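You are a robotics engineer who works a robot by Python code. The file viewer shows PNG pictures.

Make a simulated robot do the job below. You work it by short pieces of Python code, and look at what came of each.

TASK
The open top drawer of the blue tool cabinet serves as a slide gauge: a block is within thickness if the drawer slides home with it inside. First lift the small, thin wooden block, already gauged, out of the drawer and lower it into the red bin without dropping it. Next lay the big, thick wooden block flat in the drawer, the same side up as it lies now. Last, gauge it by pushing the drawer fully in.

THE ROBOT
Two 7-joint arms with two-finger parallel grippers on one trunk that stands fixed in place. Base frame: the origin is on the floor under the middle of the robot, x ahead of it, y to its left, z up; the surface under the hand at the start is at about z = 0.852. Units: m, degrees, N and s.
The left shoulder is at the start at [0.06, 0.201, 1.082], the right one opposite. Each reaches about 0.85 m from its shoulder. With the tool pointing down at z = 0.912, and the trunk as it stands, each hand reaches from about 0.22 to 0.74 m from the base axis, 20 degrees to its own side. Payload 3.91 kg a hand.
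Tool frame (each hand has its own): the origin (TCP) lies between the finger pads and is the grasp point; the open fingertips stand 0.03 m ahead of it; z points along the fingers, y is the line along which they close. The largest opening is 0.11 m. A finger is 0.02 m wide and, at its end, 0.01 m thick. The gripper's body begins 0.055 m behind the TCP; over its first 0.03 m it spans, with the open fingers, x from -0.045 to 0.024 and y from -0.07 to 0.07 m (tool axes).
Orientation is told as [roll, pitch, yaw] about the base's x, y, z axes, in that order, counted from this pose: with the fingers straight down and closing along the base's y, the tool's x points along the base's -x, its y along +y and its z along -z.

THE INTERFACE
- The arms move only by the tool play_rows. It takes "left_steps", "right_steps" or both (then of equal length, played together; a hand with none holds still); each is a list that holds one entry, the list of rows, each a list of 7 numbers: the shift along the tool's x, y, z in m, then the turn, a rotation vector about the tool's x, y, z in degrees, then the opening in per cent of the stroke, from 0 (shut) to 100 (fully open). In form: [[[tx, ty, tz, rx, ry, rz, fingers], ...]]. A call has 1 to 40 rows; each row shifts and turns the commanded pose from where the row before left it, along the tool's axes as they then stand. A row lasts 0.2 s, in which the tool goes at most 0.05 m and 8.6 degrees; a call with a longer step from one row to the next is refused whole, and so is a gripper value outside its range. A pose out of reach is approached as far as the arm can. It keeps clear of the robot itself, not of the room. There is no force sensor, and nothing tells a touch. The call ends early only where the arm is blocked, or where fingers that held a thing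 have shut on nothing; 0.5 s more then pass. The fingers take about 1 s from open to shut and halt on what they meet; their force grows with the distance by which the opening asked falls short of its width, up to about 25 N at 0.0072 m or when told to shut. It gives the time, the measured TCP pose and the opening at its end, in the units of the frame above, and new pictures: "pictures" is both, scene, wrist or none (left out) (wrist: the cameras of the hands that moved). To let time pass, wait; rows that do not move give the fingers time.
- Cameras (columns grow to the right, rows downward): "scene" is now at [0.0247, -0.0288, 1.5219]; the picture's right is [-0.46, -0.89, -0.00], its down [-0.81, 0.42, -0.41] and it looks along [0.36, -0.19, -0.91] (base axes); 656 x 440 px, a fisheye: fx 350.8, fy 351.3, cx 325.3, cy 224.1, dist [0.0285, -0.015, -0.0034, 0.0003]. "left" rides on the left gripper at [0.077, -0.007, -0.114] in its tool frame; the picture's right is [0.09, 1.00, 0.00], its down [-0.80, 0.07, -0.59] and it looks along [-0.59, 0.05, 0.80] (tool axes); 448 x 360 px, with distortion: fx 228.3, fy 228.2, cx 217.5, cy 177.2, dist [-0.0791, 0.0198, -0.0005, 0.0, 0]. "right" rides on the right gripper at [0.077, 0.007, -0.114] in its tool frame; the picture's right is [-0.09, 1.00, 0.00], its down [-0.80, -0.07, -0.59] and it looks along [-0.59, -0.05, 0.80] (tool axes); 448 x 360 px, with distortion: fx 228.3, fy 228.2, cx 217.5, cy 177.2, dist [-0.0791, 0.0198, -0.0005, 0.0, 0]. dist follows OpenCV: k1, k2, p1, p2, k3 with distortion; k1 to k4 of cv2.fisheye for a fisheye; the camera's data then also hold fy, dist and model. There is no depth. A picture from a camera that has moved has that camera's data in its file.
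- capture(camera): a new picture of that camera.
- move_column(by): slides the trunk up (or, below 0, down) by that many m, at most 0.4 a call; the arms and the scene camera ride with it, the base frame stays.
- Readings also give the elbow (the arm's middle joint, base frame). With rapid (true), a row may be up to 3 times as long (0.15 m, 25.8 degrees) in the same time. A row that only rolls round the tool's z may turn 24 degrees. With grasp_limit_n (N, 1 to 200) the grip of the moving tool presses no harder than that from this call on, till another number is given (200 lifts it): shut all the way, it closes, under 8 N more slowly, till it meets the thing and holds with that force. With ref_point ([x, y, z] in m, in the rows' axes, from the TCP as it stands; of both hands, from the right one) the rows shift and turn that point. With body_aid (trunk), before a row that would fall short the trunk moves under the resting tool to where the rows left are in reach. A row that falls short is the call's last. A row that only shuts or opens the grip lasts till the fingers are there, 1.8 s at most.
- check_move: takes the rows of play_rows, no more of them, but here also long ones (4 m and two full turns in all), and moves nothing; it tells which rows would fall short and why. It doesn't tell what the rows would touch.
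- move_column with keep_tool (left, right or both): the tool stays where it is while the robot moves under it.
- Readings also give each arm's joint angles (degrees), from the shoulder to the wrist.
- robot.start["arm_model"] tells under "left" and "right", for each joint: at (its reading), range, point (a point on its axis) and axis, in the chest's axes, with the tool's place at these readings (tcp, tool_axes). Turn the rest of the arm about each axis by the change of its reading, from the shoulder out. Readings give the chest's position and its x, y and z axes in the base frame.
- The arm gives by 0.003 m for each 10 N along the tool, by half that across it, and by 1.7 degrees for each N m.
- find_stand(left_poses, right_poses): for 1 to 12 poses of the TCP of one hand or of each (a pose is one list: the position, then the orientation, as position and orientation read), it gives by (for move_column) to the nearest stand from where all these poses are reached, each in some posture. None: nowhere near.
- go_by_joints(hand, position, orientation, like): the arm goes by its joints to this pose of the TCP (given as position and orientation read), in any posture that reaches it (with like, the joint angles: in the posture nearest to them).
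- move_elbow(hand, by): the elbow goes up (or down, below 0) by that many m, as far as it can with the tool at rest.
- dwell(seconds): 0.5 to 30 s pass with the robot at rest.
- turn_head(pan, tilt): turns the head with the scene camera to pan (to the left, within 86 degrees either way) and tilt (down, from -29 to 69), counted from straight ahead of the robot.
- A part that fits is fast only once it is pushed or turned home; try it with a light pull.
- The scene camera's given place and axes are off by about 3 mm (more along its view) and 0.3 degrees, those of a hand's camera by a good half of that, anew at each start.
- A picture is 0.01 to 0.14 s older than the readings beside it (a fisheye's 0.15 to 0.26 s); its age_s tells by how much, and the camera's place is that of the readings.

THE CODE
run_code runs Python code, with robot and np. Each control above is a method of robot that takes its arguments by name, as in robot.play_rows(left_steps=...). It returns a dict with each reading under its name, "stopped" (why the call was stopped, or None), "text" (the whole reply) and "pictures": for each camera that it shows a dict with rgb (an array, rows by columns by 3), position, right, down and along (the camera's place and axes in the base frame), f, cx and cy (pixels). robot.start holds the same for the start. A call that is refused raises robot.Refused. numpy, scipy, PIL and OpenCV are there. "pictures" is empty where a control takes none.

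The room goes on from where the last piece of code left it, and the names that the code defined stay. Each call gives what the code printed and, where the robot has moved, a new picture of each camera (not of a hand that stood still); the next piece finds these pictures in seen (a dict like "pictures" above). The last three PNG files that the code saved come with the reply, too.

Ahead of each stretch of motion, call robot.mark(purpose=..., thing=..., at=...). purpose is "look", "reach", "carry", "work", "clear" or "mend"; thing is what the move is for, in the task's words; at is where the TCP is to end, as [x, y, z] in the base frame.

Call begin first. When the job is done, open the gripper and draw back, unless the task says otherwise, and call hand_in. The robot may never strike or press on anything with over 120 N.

Request:
begin()

```text
The code runs in /workdir/runs/start0.
t: 0.0
left_position: [0.371, -0.0717, 1.2405]
left_orientation: [0.1, 0.0, 0.0]
left_grip_width: 0.1101
left_joint angles: [-54.2, 32.3, -5.9, 64.6, -10.0, 98.3, 48.7]
left_elbow: [0.1674, 0.1599, 1.401]
right_position: [0.2588, -0.3619, 1.3219]
right_orientation: [0.0, 0.0, 0.1]
right_grip_width: 0.11
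right_joint angles: [57.7, -18.7, 34.1, 75.8, -8.4, 111.2, -28.0]
right_elbow: [0.0033, -0.223, 1.4118]
trunk travel left (down, up): [-0.526, 0.064]
chest position: [0.001, -0.0008, 1.082]
chest axes: [[1.0, 0.0002, -0.001], [-0.0002, 1.0, 0.0008], [0.001, -0.0008, 1.0]]
head pan, tilt: [-27.4, 65.7]
at 0 s; pictures: scene, right, left
```

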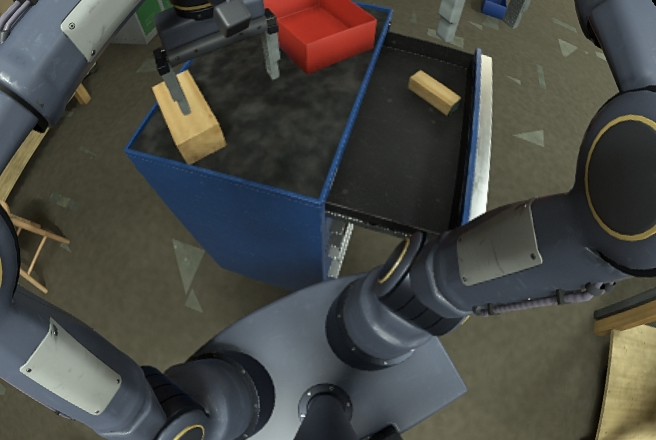

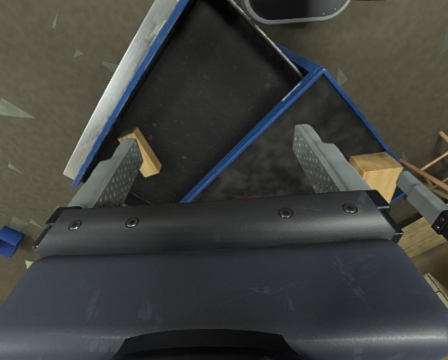

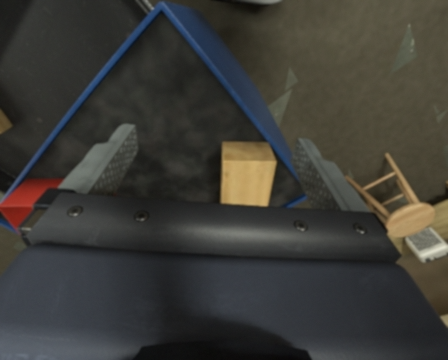

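```python
import cv2, json
from PIL import Image
S=robot.start
print(S.keys())
for k,v in S['pictures'].items():
    print(k,{a:(b if a!='rgb' else b.shape) for a,b in v.items()})
print(S['arm_model'])
def save(p,name,s=2,box=None):
    im=p['rgb'] if isinstance(p,dict) else p
    if box: im=im[box[1]:box[3],box[0]:box[2]]
    im=cv2.resize(im,None,fx=s,fy=s,interpolation=cv2.INTER_CUBIC)
    Image.fromarray(im).save(name)
save(S['pictures']['scene'],'s0.png',2)
save(S['pictures']['right'],'r0.png',3)
save(S['pictures']['left'],'l0.png',3)
```

```text
dict_keys(['stopped', 'text', 't', 'left_position', 'left_orientation', 'left_grip_width', 'left_joint angles', 'left_elbow', 'right_position', 'right_orientation', 'right_grip_width', 'right_joint angles', 'right_elbow', 'trunk travel left (down, up)', 'chest position', 'chest axes', 'head pan, tilt', 'pictures', 'arm_model'])
scene {'position': array([ 0.0247, -0.0288,  1.5219]), 'right': array([-4.601e-01, -8.879e-01, -3.000e-04]), 'down': array([-0.8094,  0.4195, -0.4109]), 'along': array([ 0.3649, -0.1888, -0.9117]), 'f': 350.8, 'cx': 325.3, 'cy': 224.1, 'fy': 351.3, 'dist': array([ 0.0285, -0.015 , -0.0034,  0.0003]), 'model': 'fisheye', 'age_s': 0.214, 'rgb': (440, 656, 3)}
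right {'position': array([ 0.1839, -0.3556,  1.436 ]), 'right': array([8.650e-02, 9.962e-01, 7.000e-04]), 'down': array([ 0.8025, -0.0701,  0.5926]), 'along': array([ 0.5905, -0.0507, -0.8054]), 'f': 228.3, 'cx': 217.5, 'cy': 177.2, 'fy': 228.2, 'dist': array([-0.0791,  0.0198, -0.0005,  0.    ,  0.    ]), 'model': 'radial', 'age_s': 0.019, 'rgb': (360, 448, 3)}
left {'position': array([ 0.2938, -0.0776,  1.3538]), 'right': array([-8.94e-02,  9.96e-01,  3.00e-04]), 'down': array([0.8017, 0.0718, 0.5934]), 'along': array([ 0.591 ,  0.0534, -0.8049]), 'f': 228.3, 'cx': 217.5, 'cy': 177.2, 'fy': 228.2, 'dist': array([-0.0791,  0.0198, -0.0005,  0.    ,  0.    ]), 'model': 'radial', 'age_s': 0.027, 'rgb': (360, 448, 3)}
{'left': {'at': [-54.24, 32.3, -5.94, 64.63, -10.0, 98.31, 48.68], 'range': [[-129.0, 129.0], [-84.0, 118.0], [-147.0, 147.0], [2.0, 152.0], [-164.0, 164.0], [-115.0, 115.0], [-172.0, 172.0]], 'point': [[0.0591, 0.147, -0.151], [0.0589, 0.2023, 0.0001], [0.0905, 0.1904, 0.0957], [0.1642, 0.1628, 0.3189], [0.2294, 0.0887, 0.3335], [0.368, -0.0689, 0.3646], [0.3681, -0.069, 0.2946]], 'axis': [[-0.0009, 0.3437, 0.9391], [0.8117, 0.5488, -0.2], [-0.3113, 0.1168, -0.9431], [0.7562, 0.6315, -0.1715], [-0.6534, 0.7427, -0.1466], [0.7508, 0.6606, 0.0003], [-0.0016, 0.0014, 1.0]], 'slides': [False, False, False, False, False, False, False], 'tcp': [0.3683, -0.0692, 0.1596], 'tool_axes': [[-1.0, -0.0003, -0.0016], [-0.0003, 1.0, -0.0014], [0.0016, -0.0014, -1.0]]}, 'right': {'at': [57.73, -18.73, 34.08, 75.85, -8.43, 111.21, -28.01], 'range': [[-129.0, 129.0], [-84.0, 118.0], [-147.0, 147.0], [2.0, 152.0], [-164.0, 164.0], [-115.0, 115.0], [-172.0, 172.0]], 'point': [[0.0591, -0.1455, -0.1508], [0.0589, -0.2005, 0.0004], [0.0414, -0.2075, 0.1001], [0.0006, -0.2238, 0.3326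], [0.0828, -0.2674, 0.3688], [0.2575, -0.36, 0.4458], [0.2575, -0.3601, 0.3758]], 'axis': [[0.0009, 0.3421, -0.9397], [0.8453, 0.5017, 0.1835], [-0.1725, -0.0688, 0.9826], [0.4168, 0.8988, 0.1361], [0.8232, -0.4367, 0.3628], [0.4688, 0.8833, -0.0004], [0.0008, -0.0009, -1.0]], 'slides': [False, False, False, False, False, False, False], 'tcp': [0.2576, -0.3602, 0.2408], 'tool_axes': [[-1.0, -0.0009, -0.0008], [-0.0009, 1.0, -0.0009], [0.0008, -0.0009, -1.0]]}}
at 0 s; pictures: s0.png, r0.png, l0.png
```

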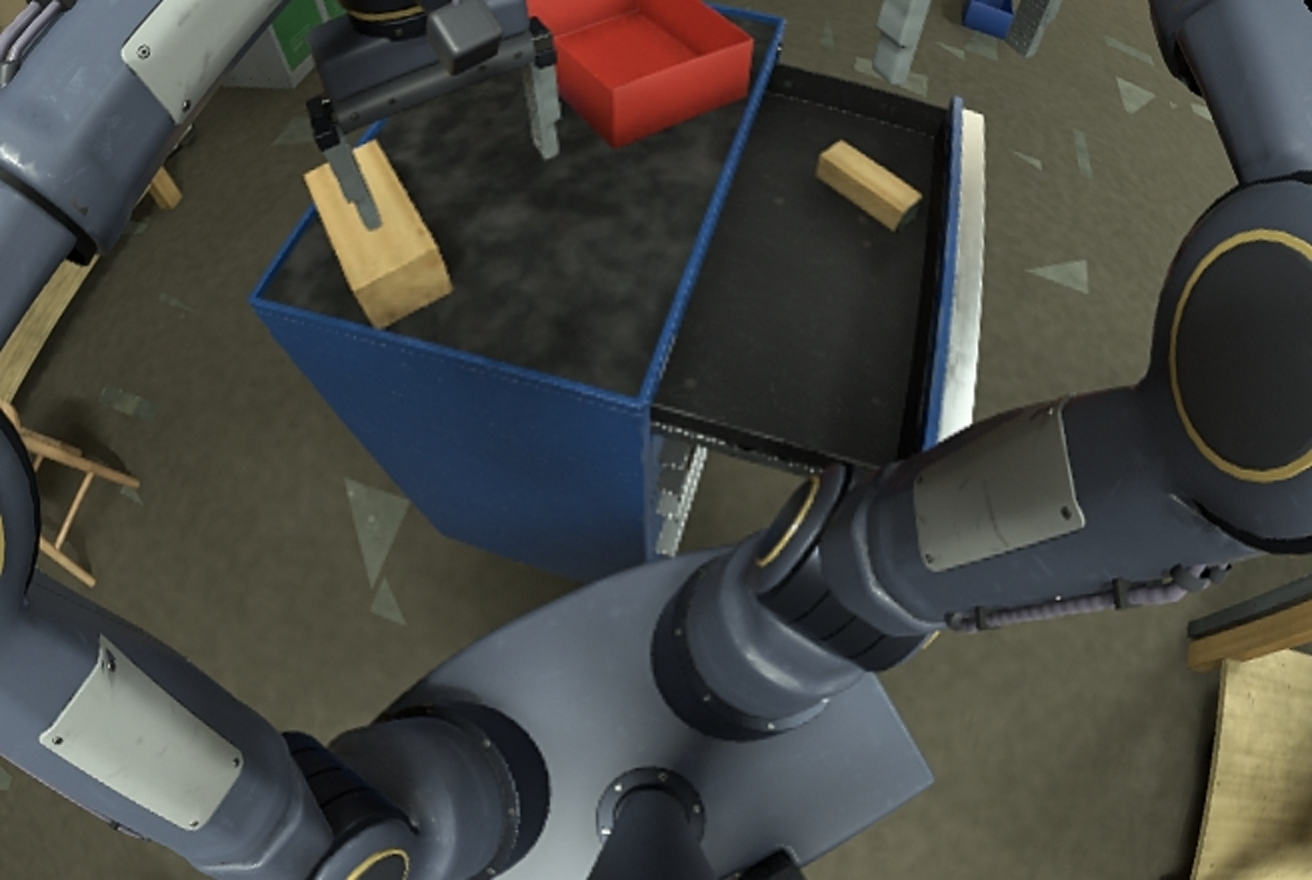

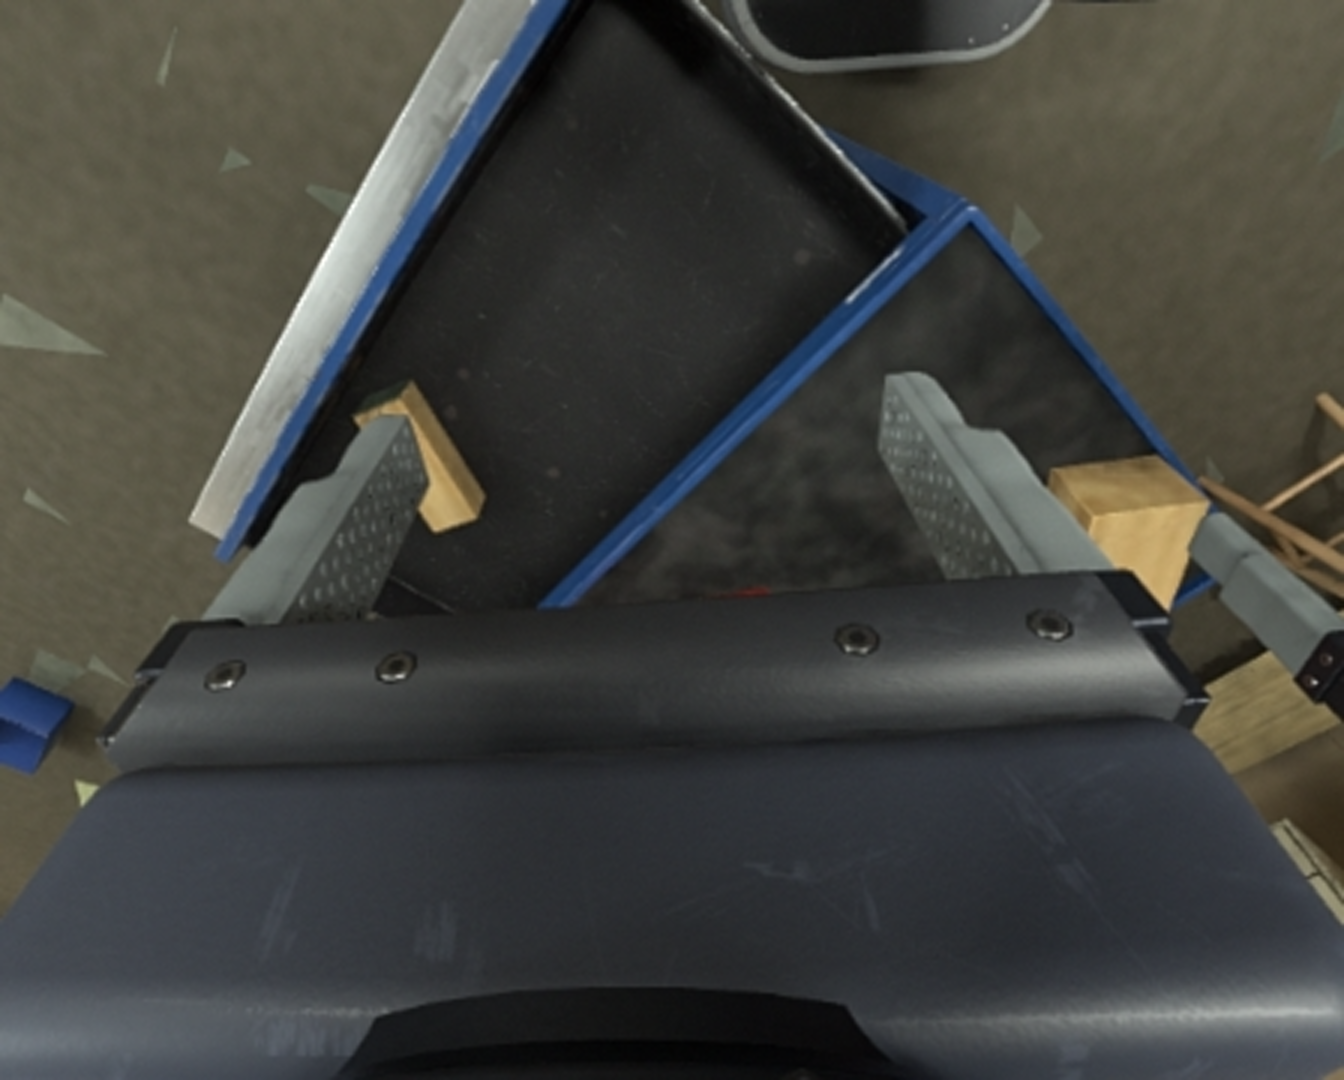

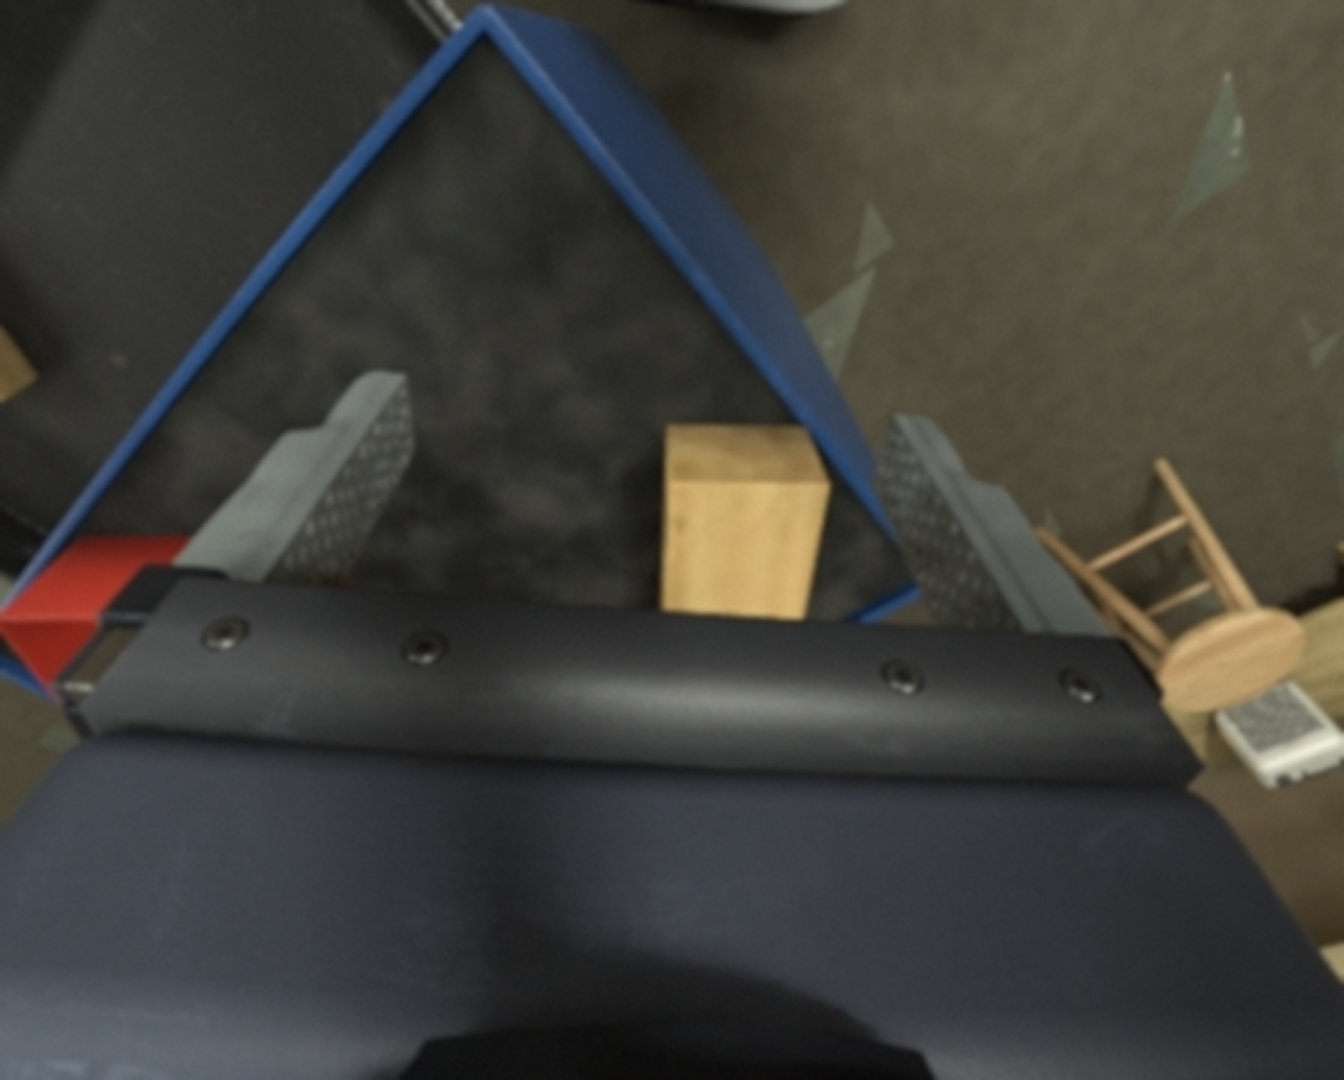

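```python
def KD(p):
    K=np.array([[p['f'],0,p['cx']],[0,p.get('fy',p['f']),p['cy']],[0,0,1.]])
    return K,np.array(p['dist'],float)
def Rc(p):
    R=np.array([p['right'],p['down'],p['along']],float).T
    u,s,vt=np.linalg.svd(R); return u@vt
def ray(p,uv):
    K,D=KD(p); pt=np.array(uv,float).reshape(1,1,2)
    if p['model']=='fisheye': n=cv2.fisheye.undistortPoints(pt,K,D.reshape(4,1))
    else: n=cv2.undistortPointsIter(pt,K,D,None,None,(3,100,1e-9))
    d=Rc(p)@np.array([n[0,0,0],n[0,0,1],1.]); return np.array(p['position'],float),d/np.linalg.norm(d)
def onz(p,uv,z):
    o,d=ray(p,uv); return o+d*(z-o[2])/d[2]
def proj(p,X):
    X=np.array(X,float).reshape(-1,3); K,D=KD(p)
    c=(X-p['position'])@Rc(p)
    if p['model']=='fisheye': uv,_=cv2.fisheye.projectPoints(c.reshape(-1,1,3),np.zeros(3),np.zeros(3),K,D.reshape(4,1))
    else: uv,_=cv2.projectPoints(c.reshape(-1,1,3),np.zeros(3),np.zeros(3),K,D)
    return uv.reshape(-1,2)
def tri(obs):
    A=np.zeros((3,3));b=np.zeros(3);rs=[ray(p,uv) for p,uv in obs]
    for o,d in rs:
        M=np.eye(3)-np.outer(d,d);A+=M;b+=M@o
    X=np.linalg.solve(A,b)
    return X.round(4),[round(float(np.linalg.norm(np.cross(X-o,d))),4) for o,d in rs]
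def crop(p,name,box,s=8,gamma=1.0,pts=None,lines=None,step=10):
    im=p['rgb'][box[1]:box[3],box[0]:box[2]]
    im=(255*(im/255.)**gamma).astype(np.uint8)
    im=np.ascontiguousarray(cv2.resize(im,None,fx=s,fy=s,interpolation=cv2.INTER_CUBIC))
    T=lambda u,v:(int(round((u-box[0]+.5)*s-.5)),int(round((v-box[1]+.5)*s-.5)))
    for u in range((box[0]//step+1)*step,box[2],step):
        x=T(u,0)[0]; cv2.line(im,(x,0),(x,8),(255,255,0),1); cv2.putText(im,str(u),(x-12,20),0,.4,(255,255,0),1)
        for v in range((box[1]//step+1)*step,box[3],step):
            cv2.circle(im,T(u,v),1,(0,255,255),-1)
    for v in range((box[1]//step+1)*step,box[3],step):
        y=T(0,v)[1]; cv2.line(im,(0,y),(8,y),(255,255,0),1); cv2.putText(im,str(v),(10,y+4),0,.4,(255,255,0),1)
    if pts is not None:
        for u,v in proj(p,pts): cv2.circle(im,T(u,v),3,(0,255,0),1)
    if lines is not None:
        for a,b in lines:
            q=proj(p,np.linspace(a,b,20))
            for i in range(19): cv2.line(im,T(*q[i]),T(*q[i+1]),(0,255,0),1)
    Image.fromarray(im).save(name)
P=S['pictures']; s0,r0,l0=P['scene'],P['right'],P['left']
crop(s0,'a.png',(370,20,510,140),8,.7)
crop(s0,'b.png',(115,50,255,180),8,.8)
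crop(s0,'c.png',(255,0,405,100),8,.8)
```

```text
at 0 s; pictures: a.png, b.png, c.png
```

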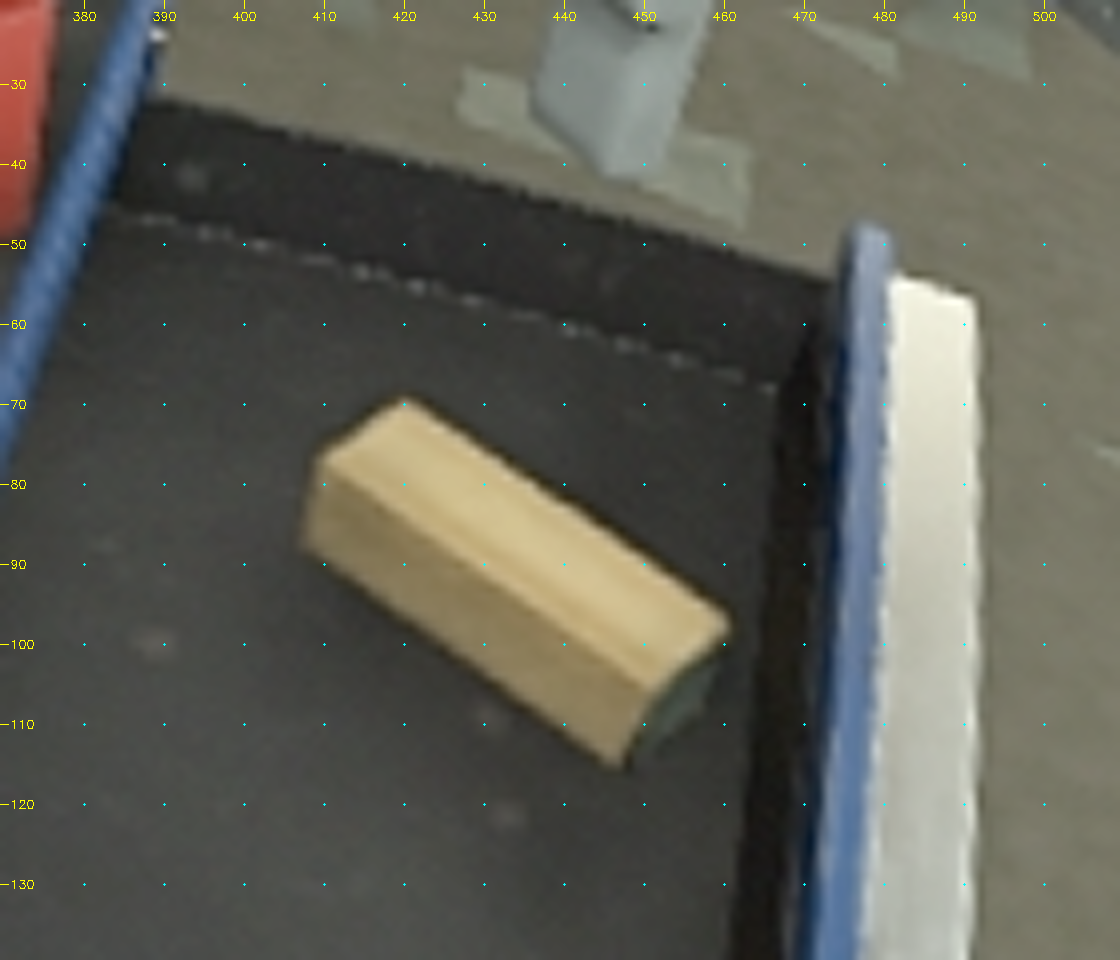

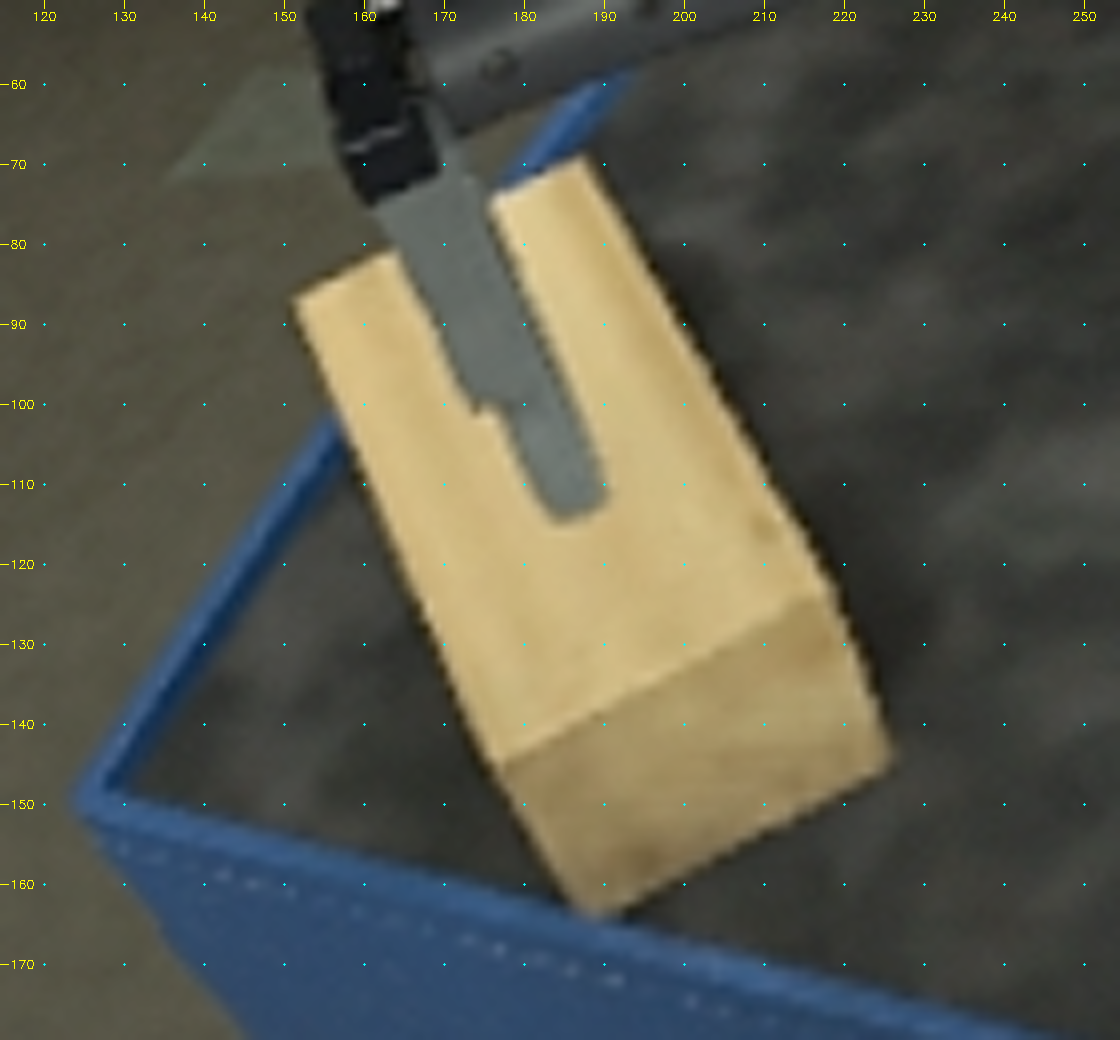

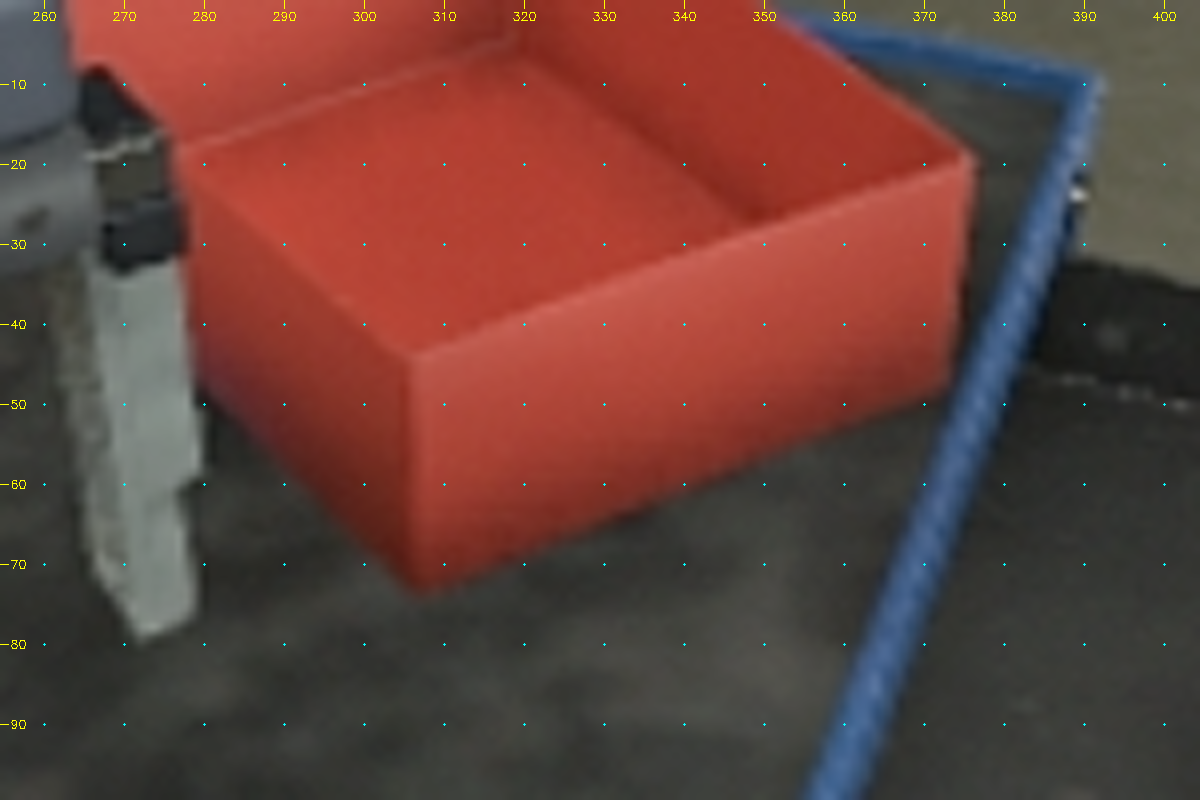

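```python
crop(r0,'a.png',(50,100,200,220),8,.7)
crop(r0,'b.png',(270,40,420,200),7,.7)
crop(l0,'c.png',(200,120,320,220),8,.8)
```

```text
at 0 s; pictures: a.png, b.png, c.png
```

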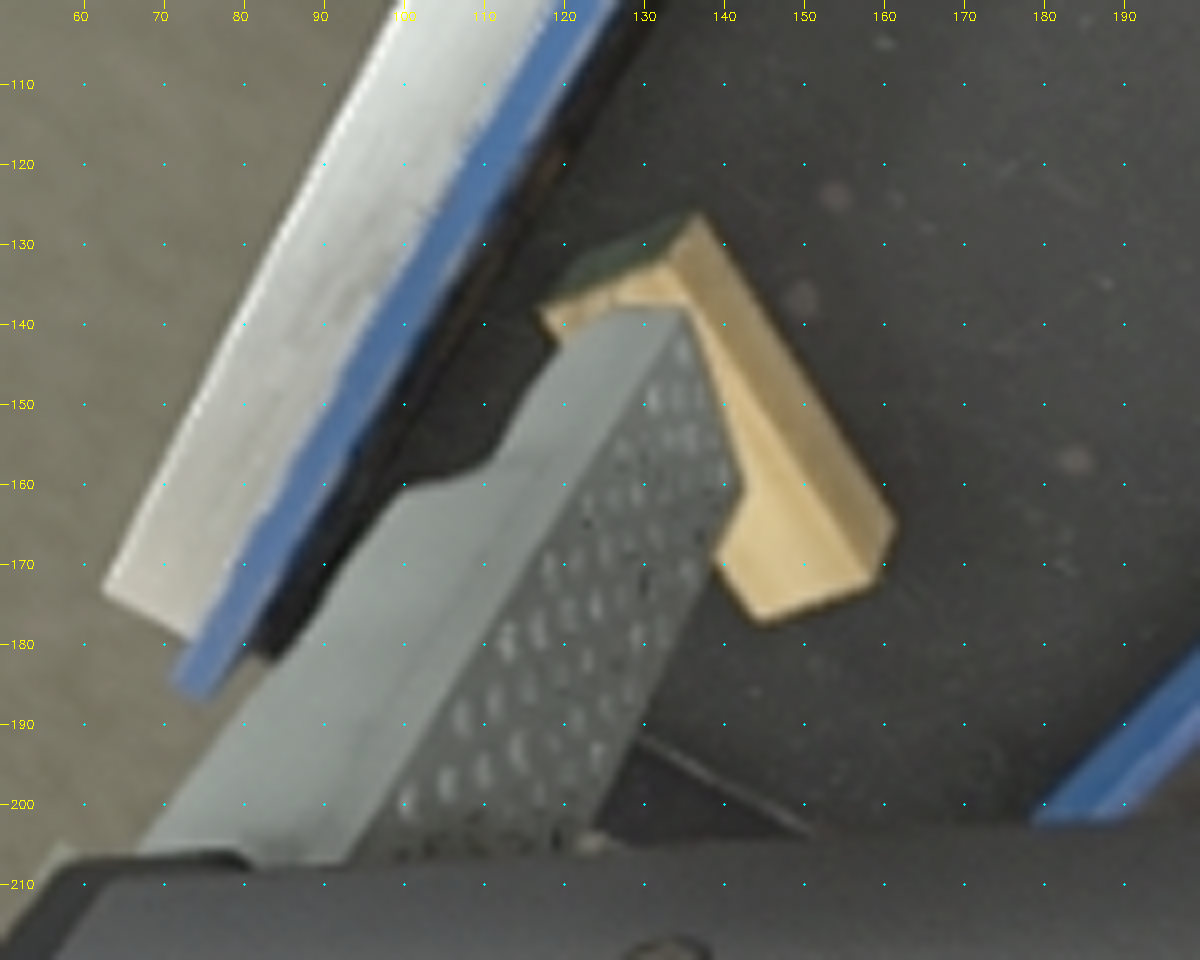

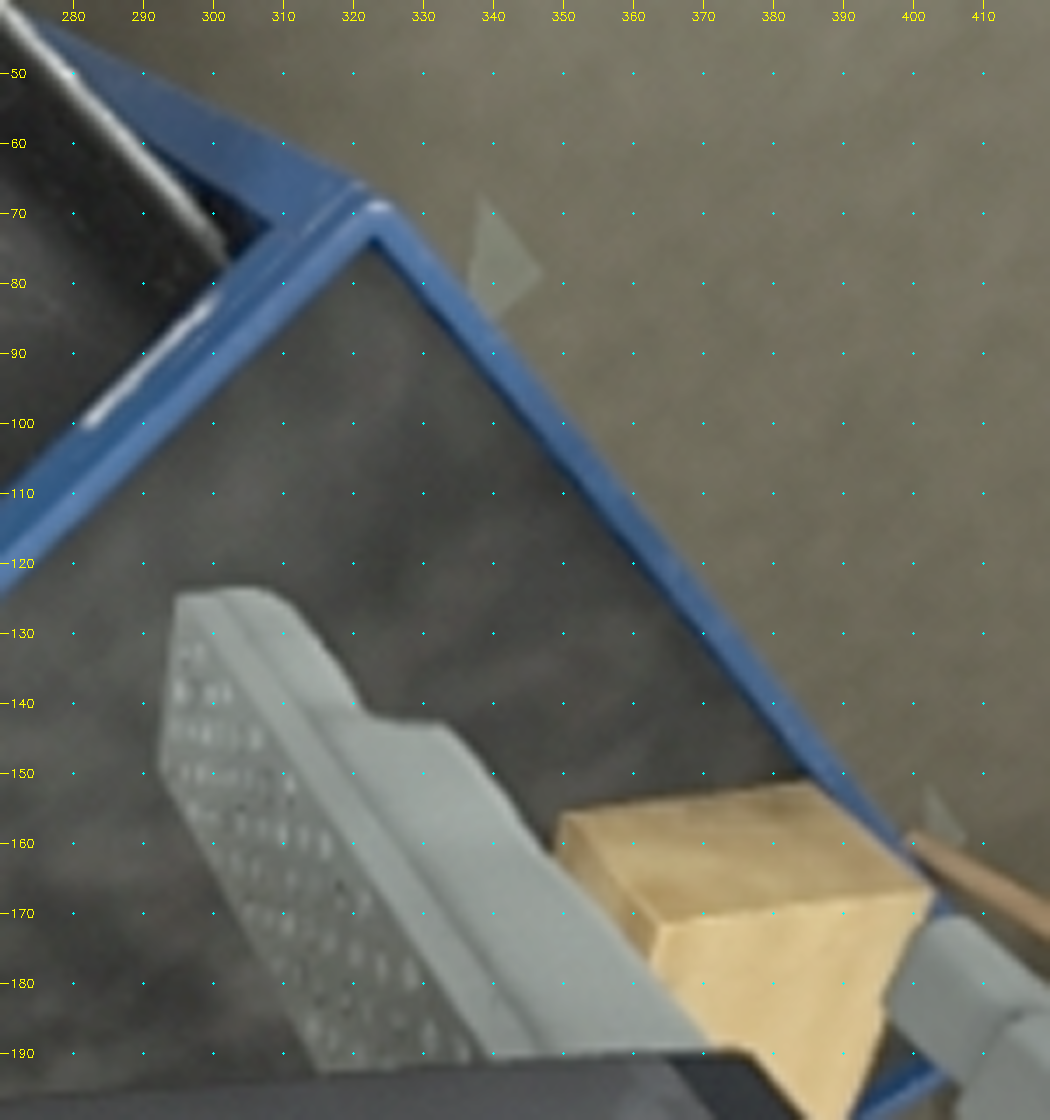

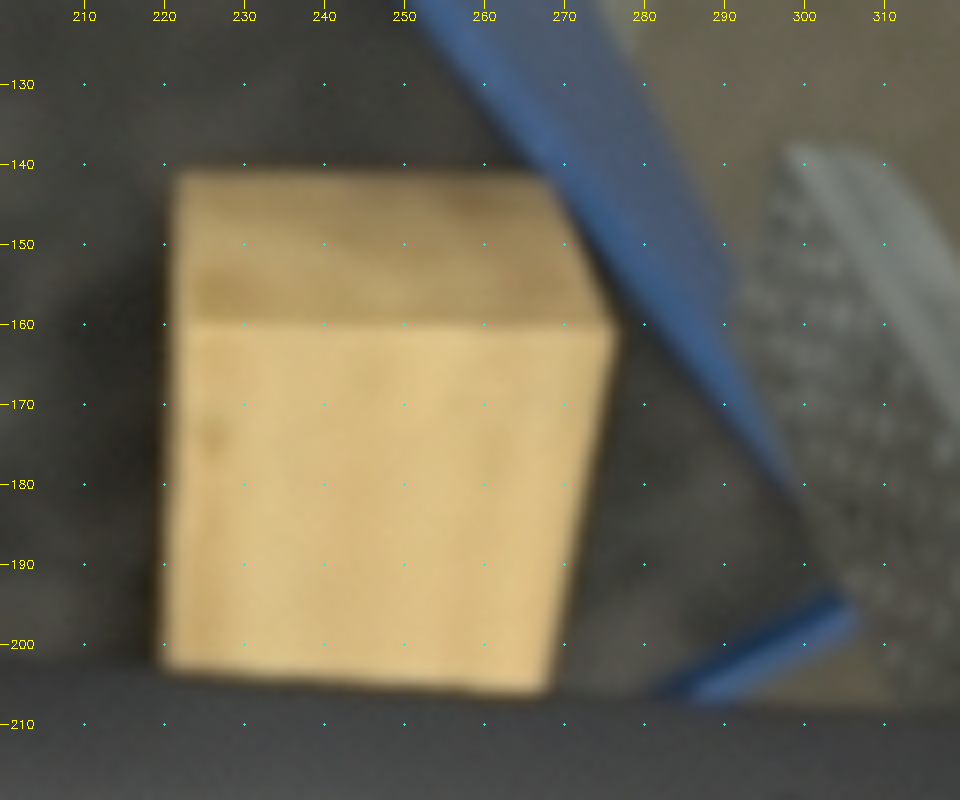

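```python
np.set_printoptions(precision=4,suppress=True)
print('big top near right',tri([(s0,(218.3,123)),(l0,(221.5,160.2)),(r0,(363.8,171.5))]))
print('big top near left',tri([(s0,(176.3,145)),(l0,(277,160.3)),(r0,(403.3,166.5))]))
print('big bot near right',tri([(s0,(226.5,145)),(l0,(221.5,141)),(r0,(349.8,155.8))]))
print('big bot near left',tri([(s0,(188,165.5)),(l0,(268,141.3)),(r0,(385.5,151))]))
print('small top A',tri([(s0,(451,105.5)),(r0,(132.5,132.3))]))
print('small top B',tri([(s0,(461.2,97.3)),(r0,(116.8,138.6))]))
print('small top C',tri([(s0,(420,69)),(r0,(144.3,178))]))
print('small top D',tri([(s0,(409,77)),(r0,(158.7,172.3))]))
print('small bot A',tri([(s0,(447,116)),(r0,(136.8,126))]))
print('small bot D',tri([(s0,(407,88)),(r0,(161.7,164.7))]))
print('cab near corner',tri([(s0,(322,202)),(l0,(162,5)),(r0,(323.5,69.3))]))
print('cab left corner',tri([(s0,(125,150)),(l0,(306,197)),(r0,(404,192))]))
print('front far top',tri([(s0,(478.5,48.3)),(r0,(73,186))]))
print('handle far outer',tri([(s0,(491.3,57)),(r0,(62.3,173.4))]))
print('spot',tri([(s0,(388.7,99.7)),(r0,(184,157)),(l0,(40,120))]))
print('spot',tri([(s0,(433,121.5)),(r0,(154,124))]))
print('bin corner',tri([(s0,(376,19)),(l0,(0,207))]))
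```

```text
big top near right (array([ 0.4989, -0.0502,  1.0269]), [0.0038, 0.0024, 0.0018])
big top near left (array([0.492 , 0.0413, 1.0264]), [0.0028, 0.0021, 0.0015])
big bot near right (array([ 0.4992, -0.0496,  0.9571]), [0.0035, 0.0022, 0.0014])
big bot near left (array([0.4917, 0.0402, 0.9572]), [0.0031, 0.002, 0.0011])
small top A (array([ 0.4218, -0.5986,  0.8901]), [0.0028, 0.0028])
small top B (array([ 0.4356, -0.6473,  0.8894]), [0.0026, 0.0026])
small top C (array([ 0.5748, -0.6113,  0.8845]), [0.0025, 0.0025])
small top D (array([ 0.5602, -0.5631,  0.882 ]), [0.0031, 0.0031])
small bot A (array([ 0.4218, -0.5994,  0.8487]), [0.0025, 0.0025])
small bot D (array([ 0.5562, -0.5607,  0.8454]), [0.0021, 0.0021])
cab near corner (array([ 0.2878, -0.1572,  0.966 ]), [0.0014, 0.0015, 0.0008])
cab left corner (array([0.664 , 0.1843, 0.9167]), [0.0017, 0.0051, 0.0066])
front far top (array([ 0.5592, -0.818 ,  0.9217]), [0.0028, 0.0028])
handle far outer (array([ 0.5085, -0.8226,  0.9277]), [0.0032, 0.0032])
spot (array([ 0.5321, -0.4843,  0.8512]), [0.0042, 0.0031, 0.0012])
spot (array([ 0.4206, -0.5495,  0.8498]), [0.0028, 0.0028])
bin corner (array([ 0.6277, -0.4758,  1.0514]), [0.0011, 0.0011])
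at 0 s; pictures: none, as the robot has not moved
```

```python
robot.mark(purpose="look",thing="red bin and open drawer",at=list(S['right_position']))
r=robot.turn_head(pan=-35,tilt=50)
print(r['text'])
s1=robot.capture(camera='scene')['pictures']['scene']
save(s1,'s1.png',2)
```

```text
t: 1.2
left_position: [0.3711, -0.0716, 1.2401]
left_orientation: [0.2, 0.1, 0.0]
left_grip_width: 0.1101
left_joint angles: [-54.2, 32.3, -5.9, 64.7, -10.0, 98.3, 48.7]
left_elbow: [0.1674, 0.1599, 1.401]
right_position: [0.2584, -0.3621, 1.3221]
right_orientation: [0.1, 0.0, 0.1]
right_grip_width: 0.11
right_joint angles: [57.7, -18.7, 34.0, 75.8, -8.4, 111.3, -28.1]
right_elbow: [0.0033, -0.223, 1.4118]
trunk travel left (down, up): [-0.526, 0.064]
chest position: [0.001, -0.0008, 1.082]
chest axes: [[1.0, 0.0, -0.001], [0.0, 1.0, 0.0008], [0.001, -0.0008, 1.0]]
head pan, tilt: [-35.0, 50.0]
at 1 s; pictures: scene, s1.png
```

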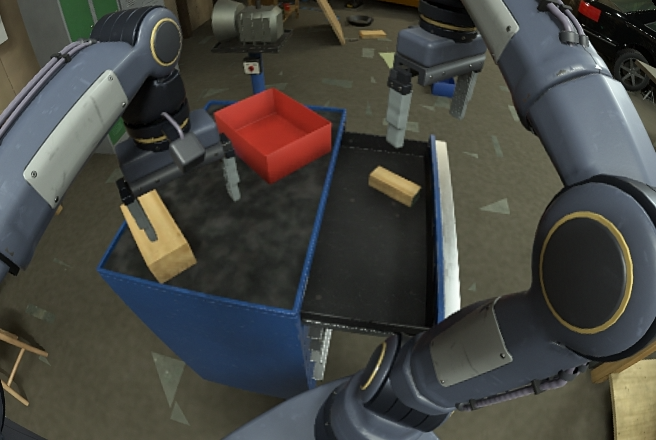

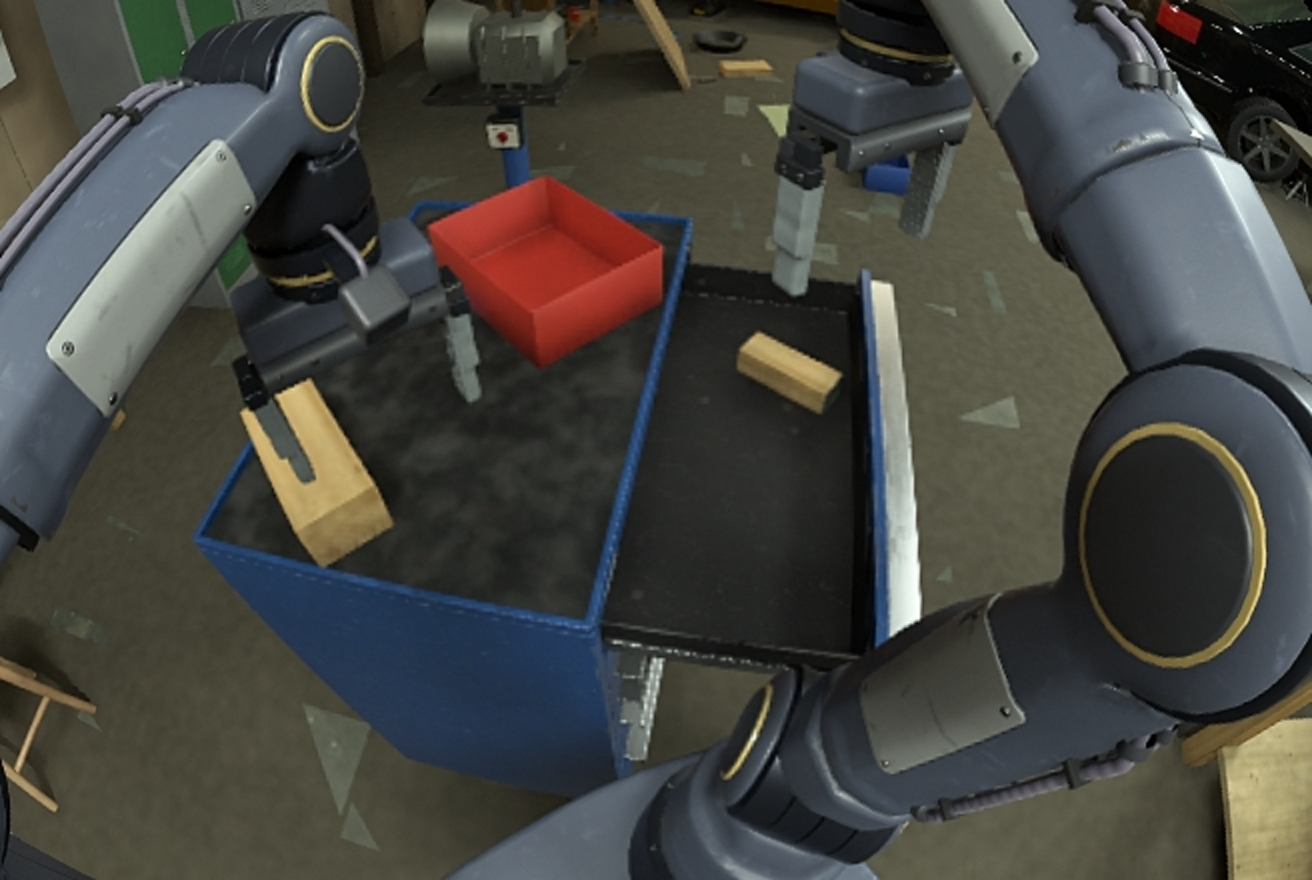

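```python
def avgcap(cam,n=4):
    ps=[robot.capture(camera=cam)['pictures'][cam] for i in range(n)]
    p=dict(ps[-1]); p['rgb']=np.mean([q['rgb'].astype(float) for q in ps],0).round().astype(np.uint8); return p
crop(s1,'a.png',(195,75,360,195),7,.8)
def ortho(p,z,name,xr=(0,1.1),yr=(-.95,.3),res=.001,gamma=.7):
    xs=np.arange(xr[1],xr[0],-res); ys=np.arange(yr[1],yr[0],-res)
    Y,X=np.meshgrid(ys,xs); Pn=np.stack([X,Y,np.full_like(X,z)],-1).reshape(-1,3)
    c=(Pn-p['position'])@Rc(p)
    K,D=KD(p); a=c[:,0]/c[:,2]; b=c[:,1]/c[:,2]; r=np.hypot(a,b)
    if p['model']=='fisheye':
        th=np.arctan(r); f=th*(1+D[0]*th**2+D[1]*th**4+D[2]*th**6+D[3]*th**8)/np.maximum(r,1e-9); a=a*f;b=b*f
    else:
        f=1+D[0]*r**2+D[1]*r**4; a,b=a*f+2*D[2]*a*b,b*f+D[2]*(r*r+2*b*b)
    u=(K[0,0]*a+K[0,2]).reshape(X.shape).astype(np.float32); v=(K[1,1]*b+K[1,2]).reshape(X.shape).astype(np.float32)
    im=cv2.remap(p['rgb'],u,v,cv2.INTER_CUBIC); im=np.ascontiguousarray((255*(im/255.)**gamma).astype(np.uint8))
    st=.1 if res>=.0008 else .02
    for x in np.arange(np.ceil(xr[0]/st)*st,xr[1],st):
        i=int(round((xr[1]-x)/res)); cv2.putText(im,'%.2f'%x,(2,i+4),0,.4,(255,255,0),1)
        for y in np.arange(np.ceil(yr[0]/st)*st,yr[1],st):
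            j=int(round((yr[1]-y)/res)); cv2.circle(im,(j,i),1,(0,255,255),-1)
    for y in np.arange(np.ceil(yr[0]/st)*st,yr[1],st):
        j=int(round((yr[1]-y)/res)); cv2.putText(im,'%.2f'%y,(j-15,12),0,.35,(255,255,0),1)
    Image.fromarray(im).save(name)
ortho(s1,.966,'b.png'); ortho(r0,.925,'c.png')
print({k:v for k,v in s1.items() if k!='rgb'})
```

```text
{'position': array([ 0.0346, -0.0454,  1.5407]), 'right': array([-0.5733, -0.8193, -0.0001]), 'down': array([-0.6286,  0.4399, -0.6414]), 'along': array([ 0.5256, -0.3677, -0.7672]), 'f': 350.8, 'cx': 325.3, 'cy': 224.1, 'fy': 351.3, 'dist': array([ 0.0285, -0.015 , -0.0034,  0.0003]), 'model': 'fisheye', 'age_s': 0.191}
at 1 s; pictures: a.png, b.png, c.png
```

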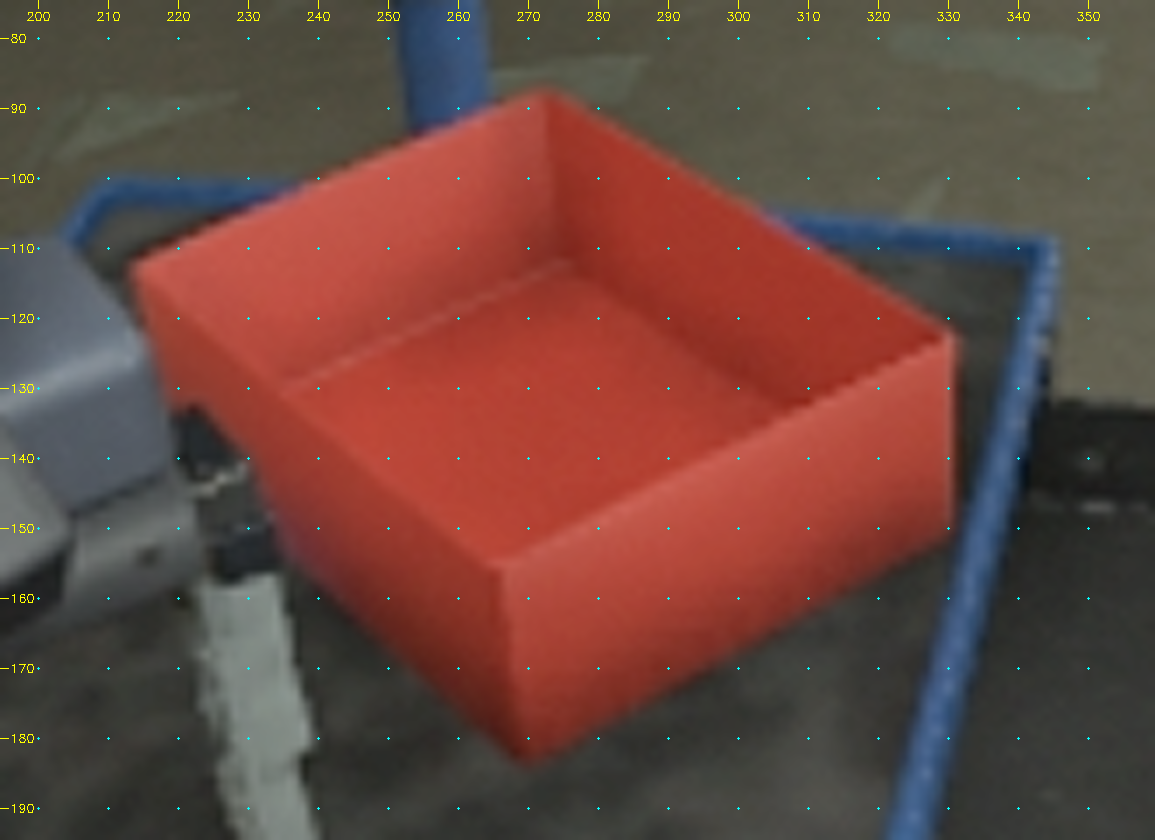

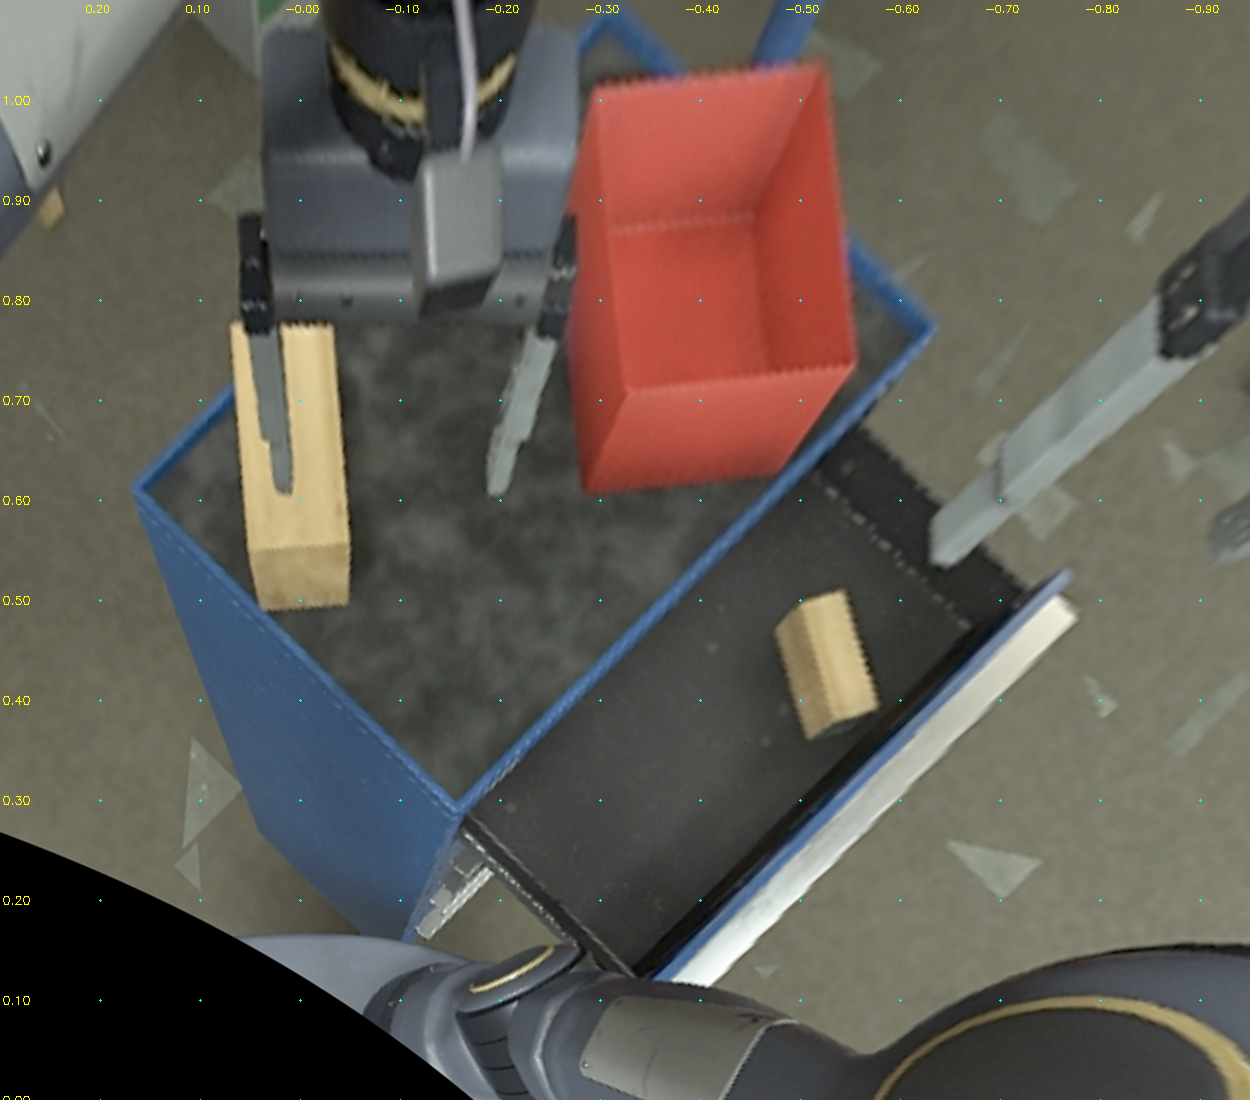

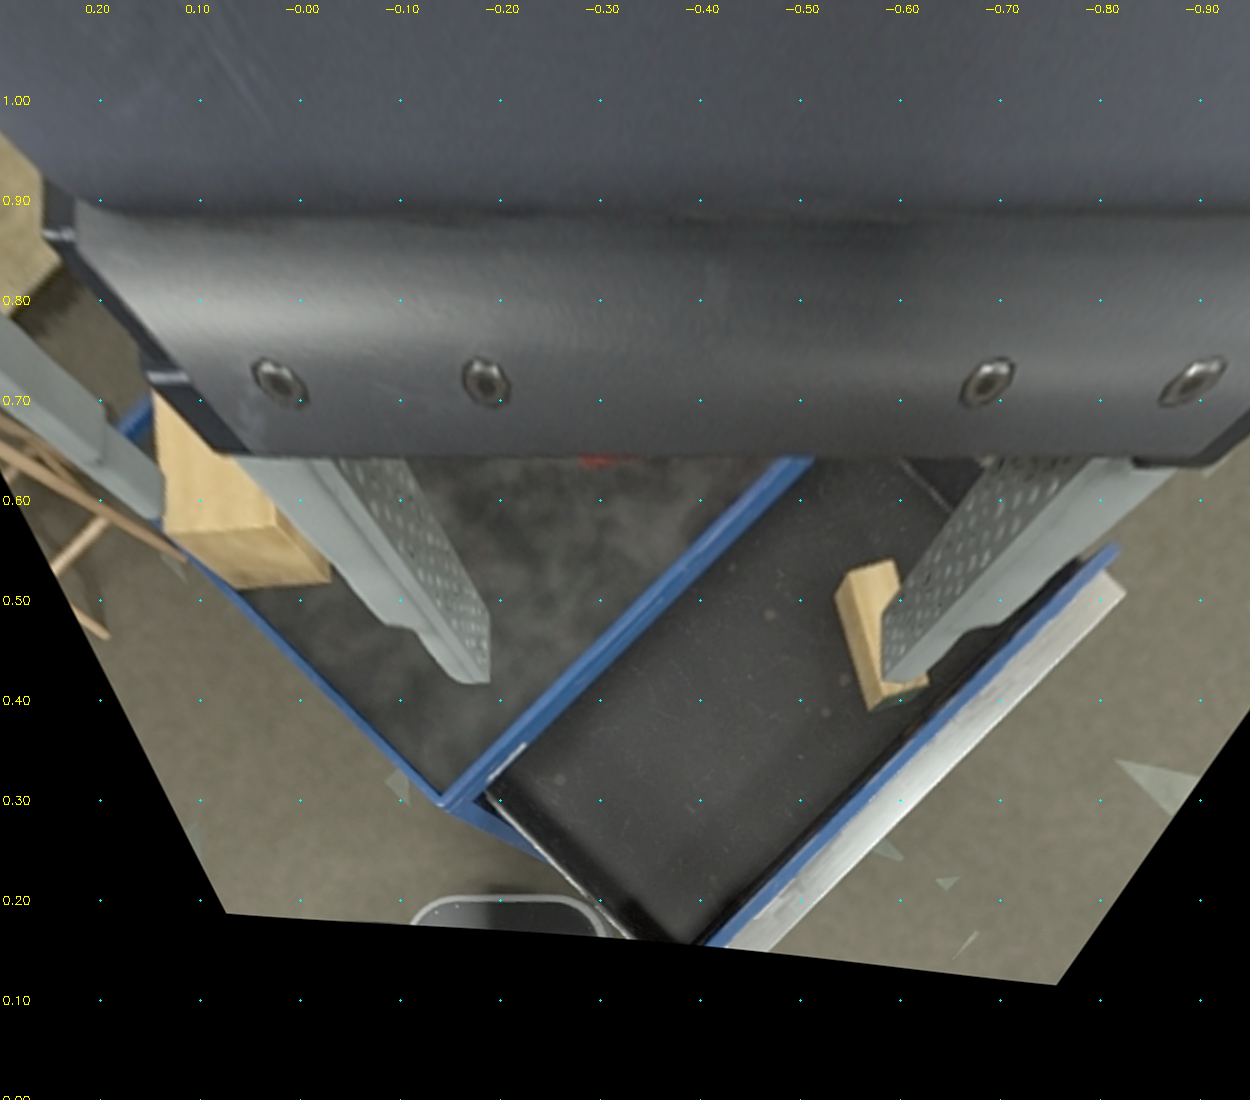

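```python
s1=avgcap('scene'); r1=avgcap('right'); l1=avgcap('left')
crop(s1,'a.png',(335,120,465,225),9,.7)
crop(s1,'b.png',(88,178,208,293),9,.8)
crop(s1,'c.png',(280,285,470,390),7,.6)
```

```text
at 1 s; pictures: a.png, b.png, c.png
```

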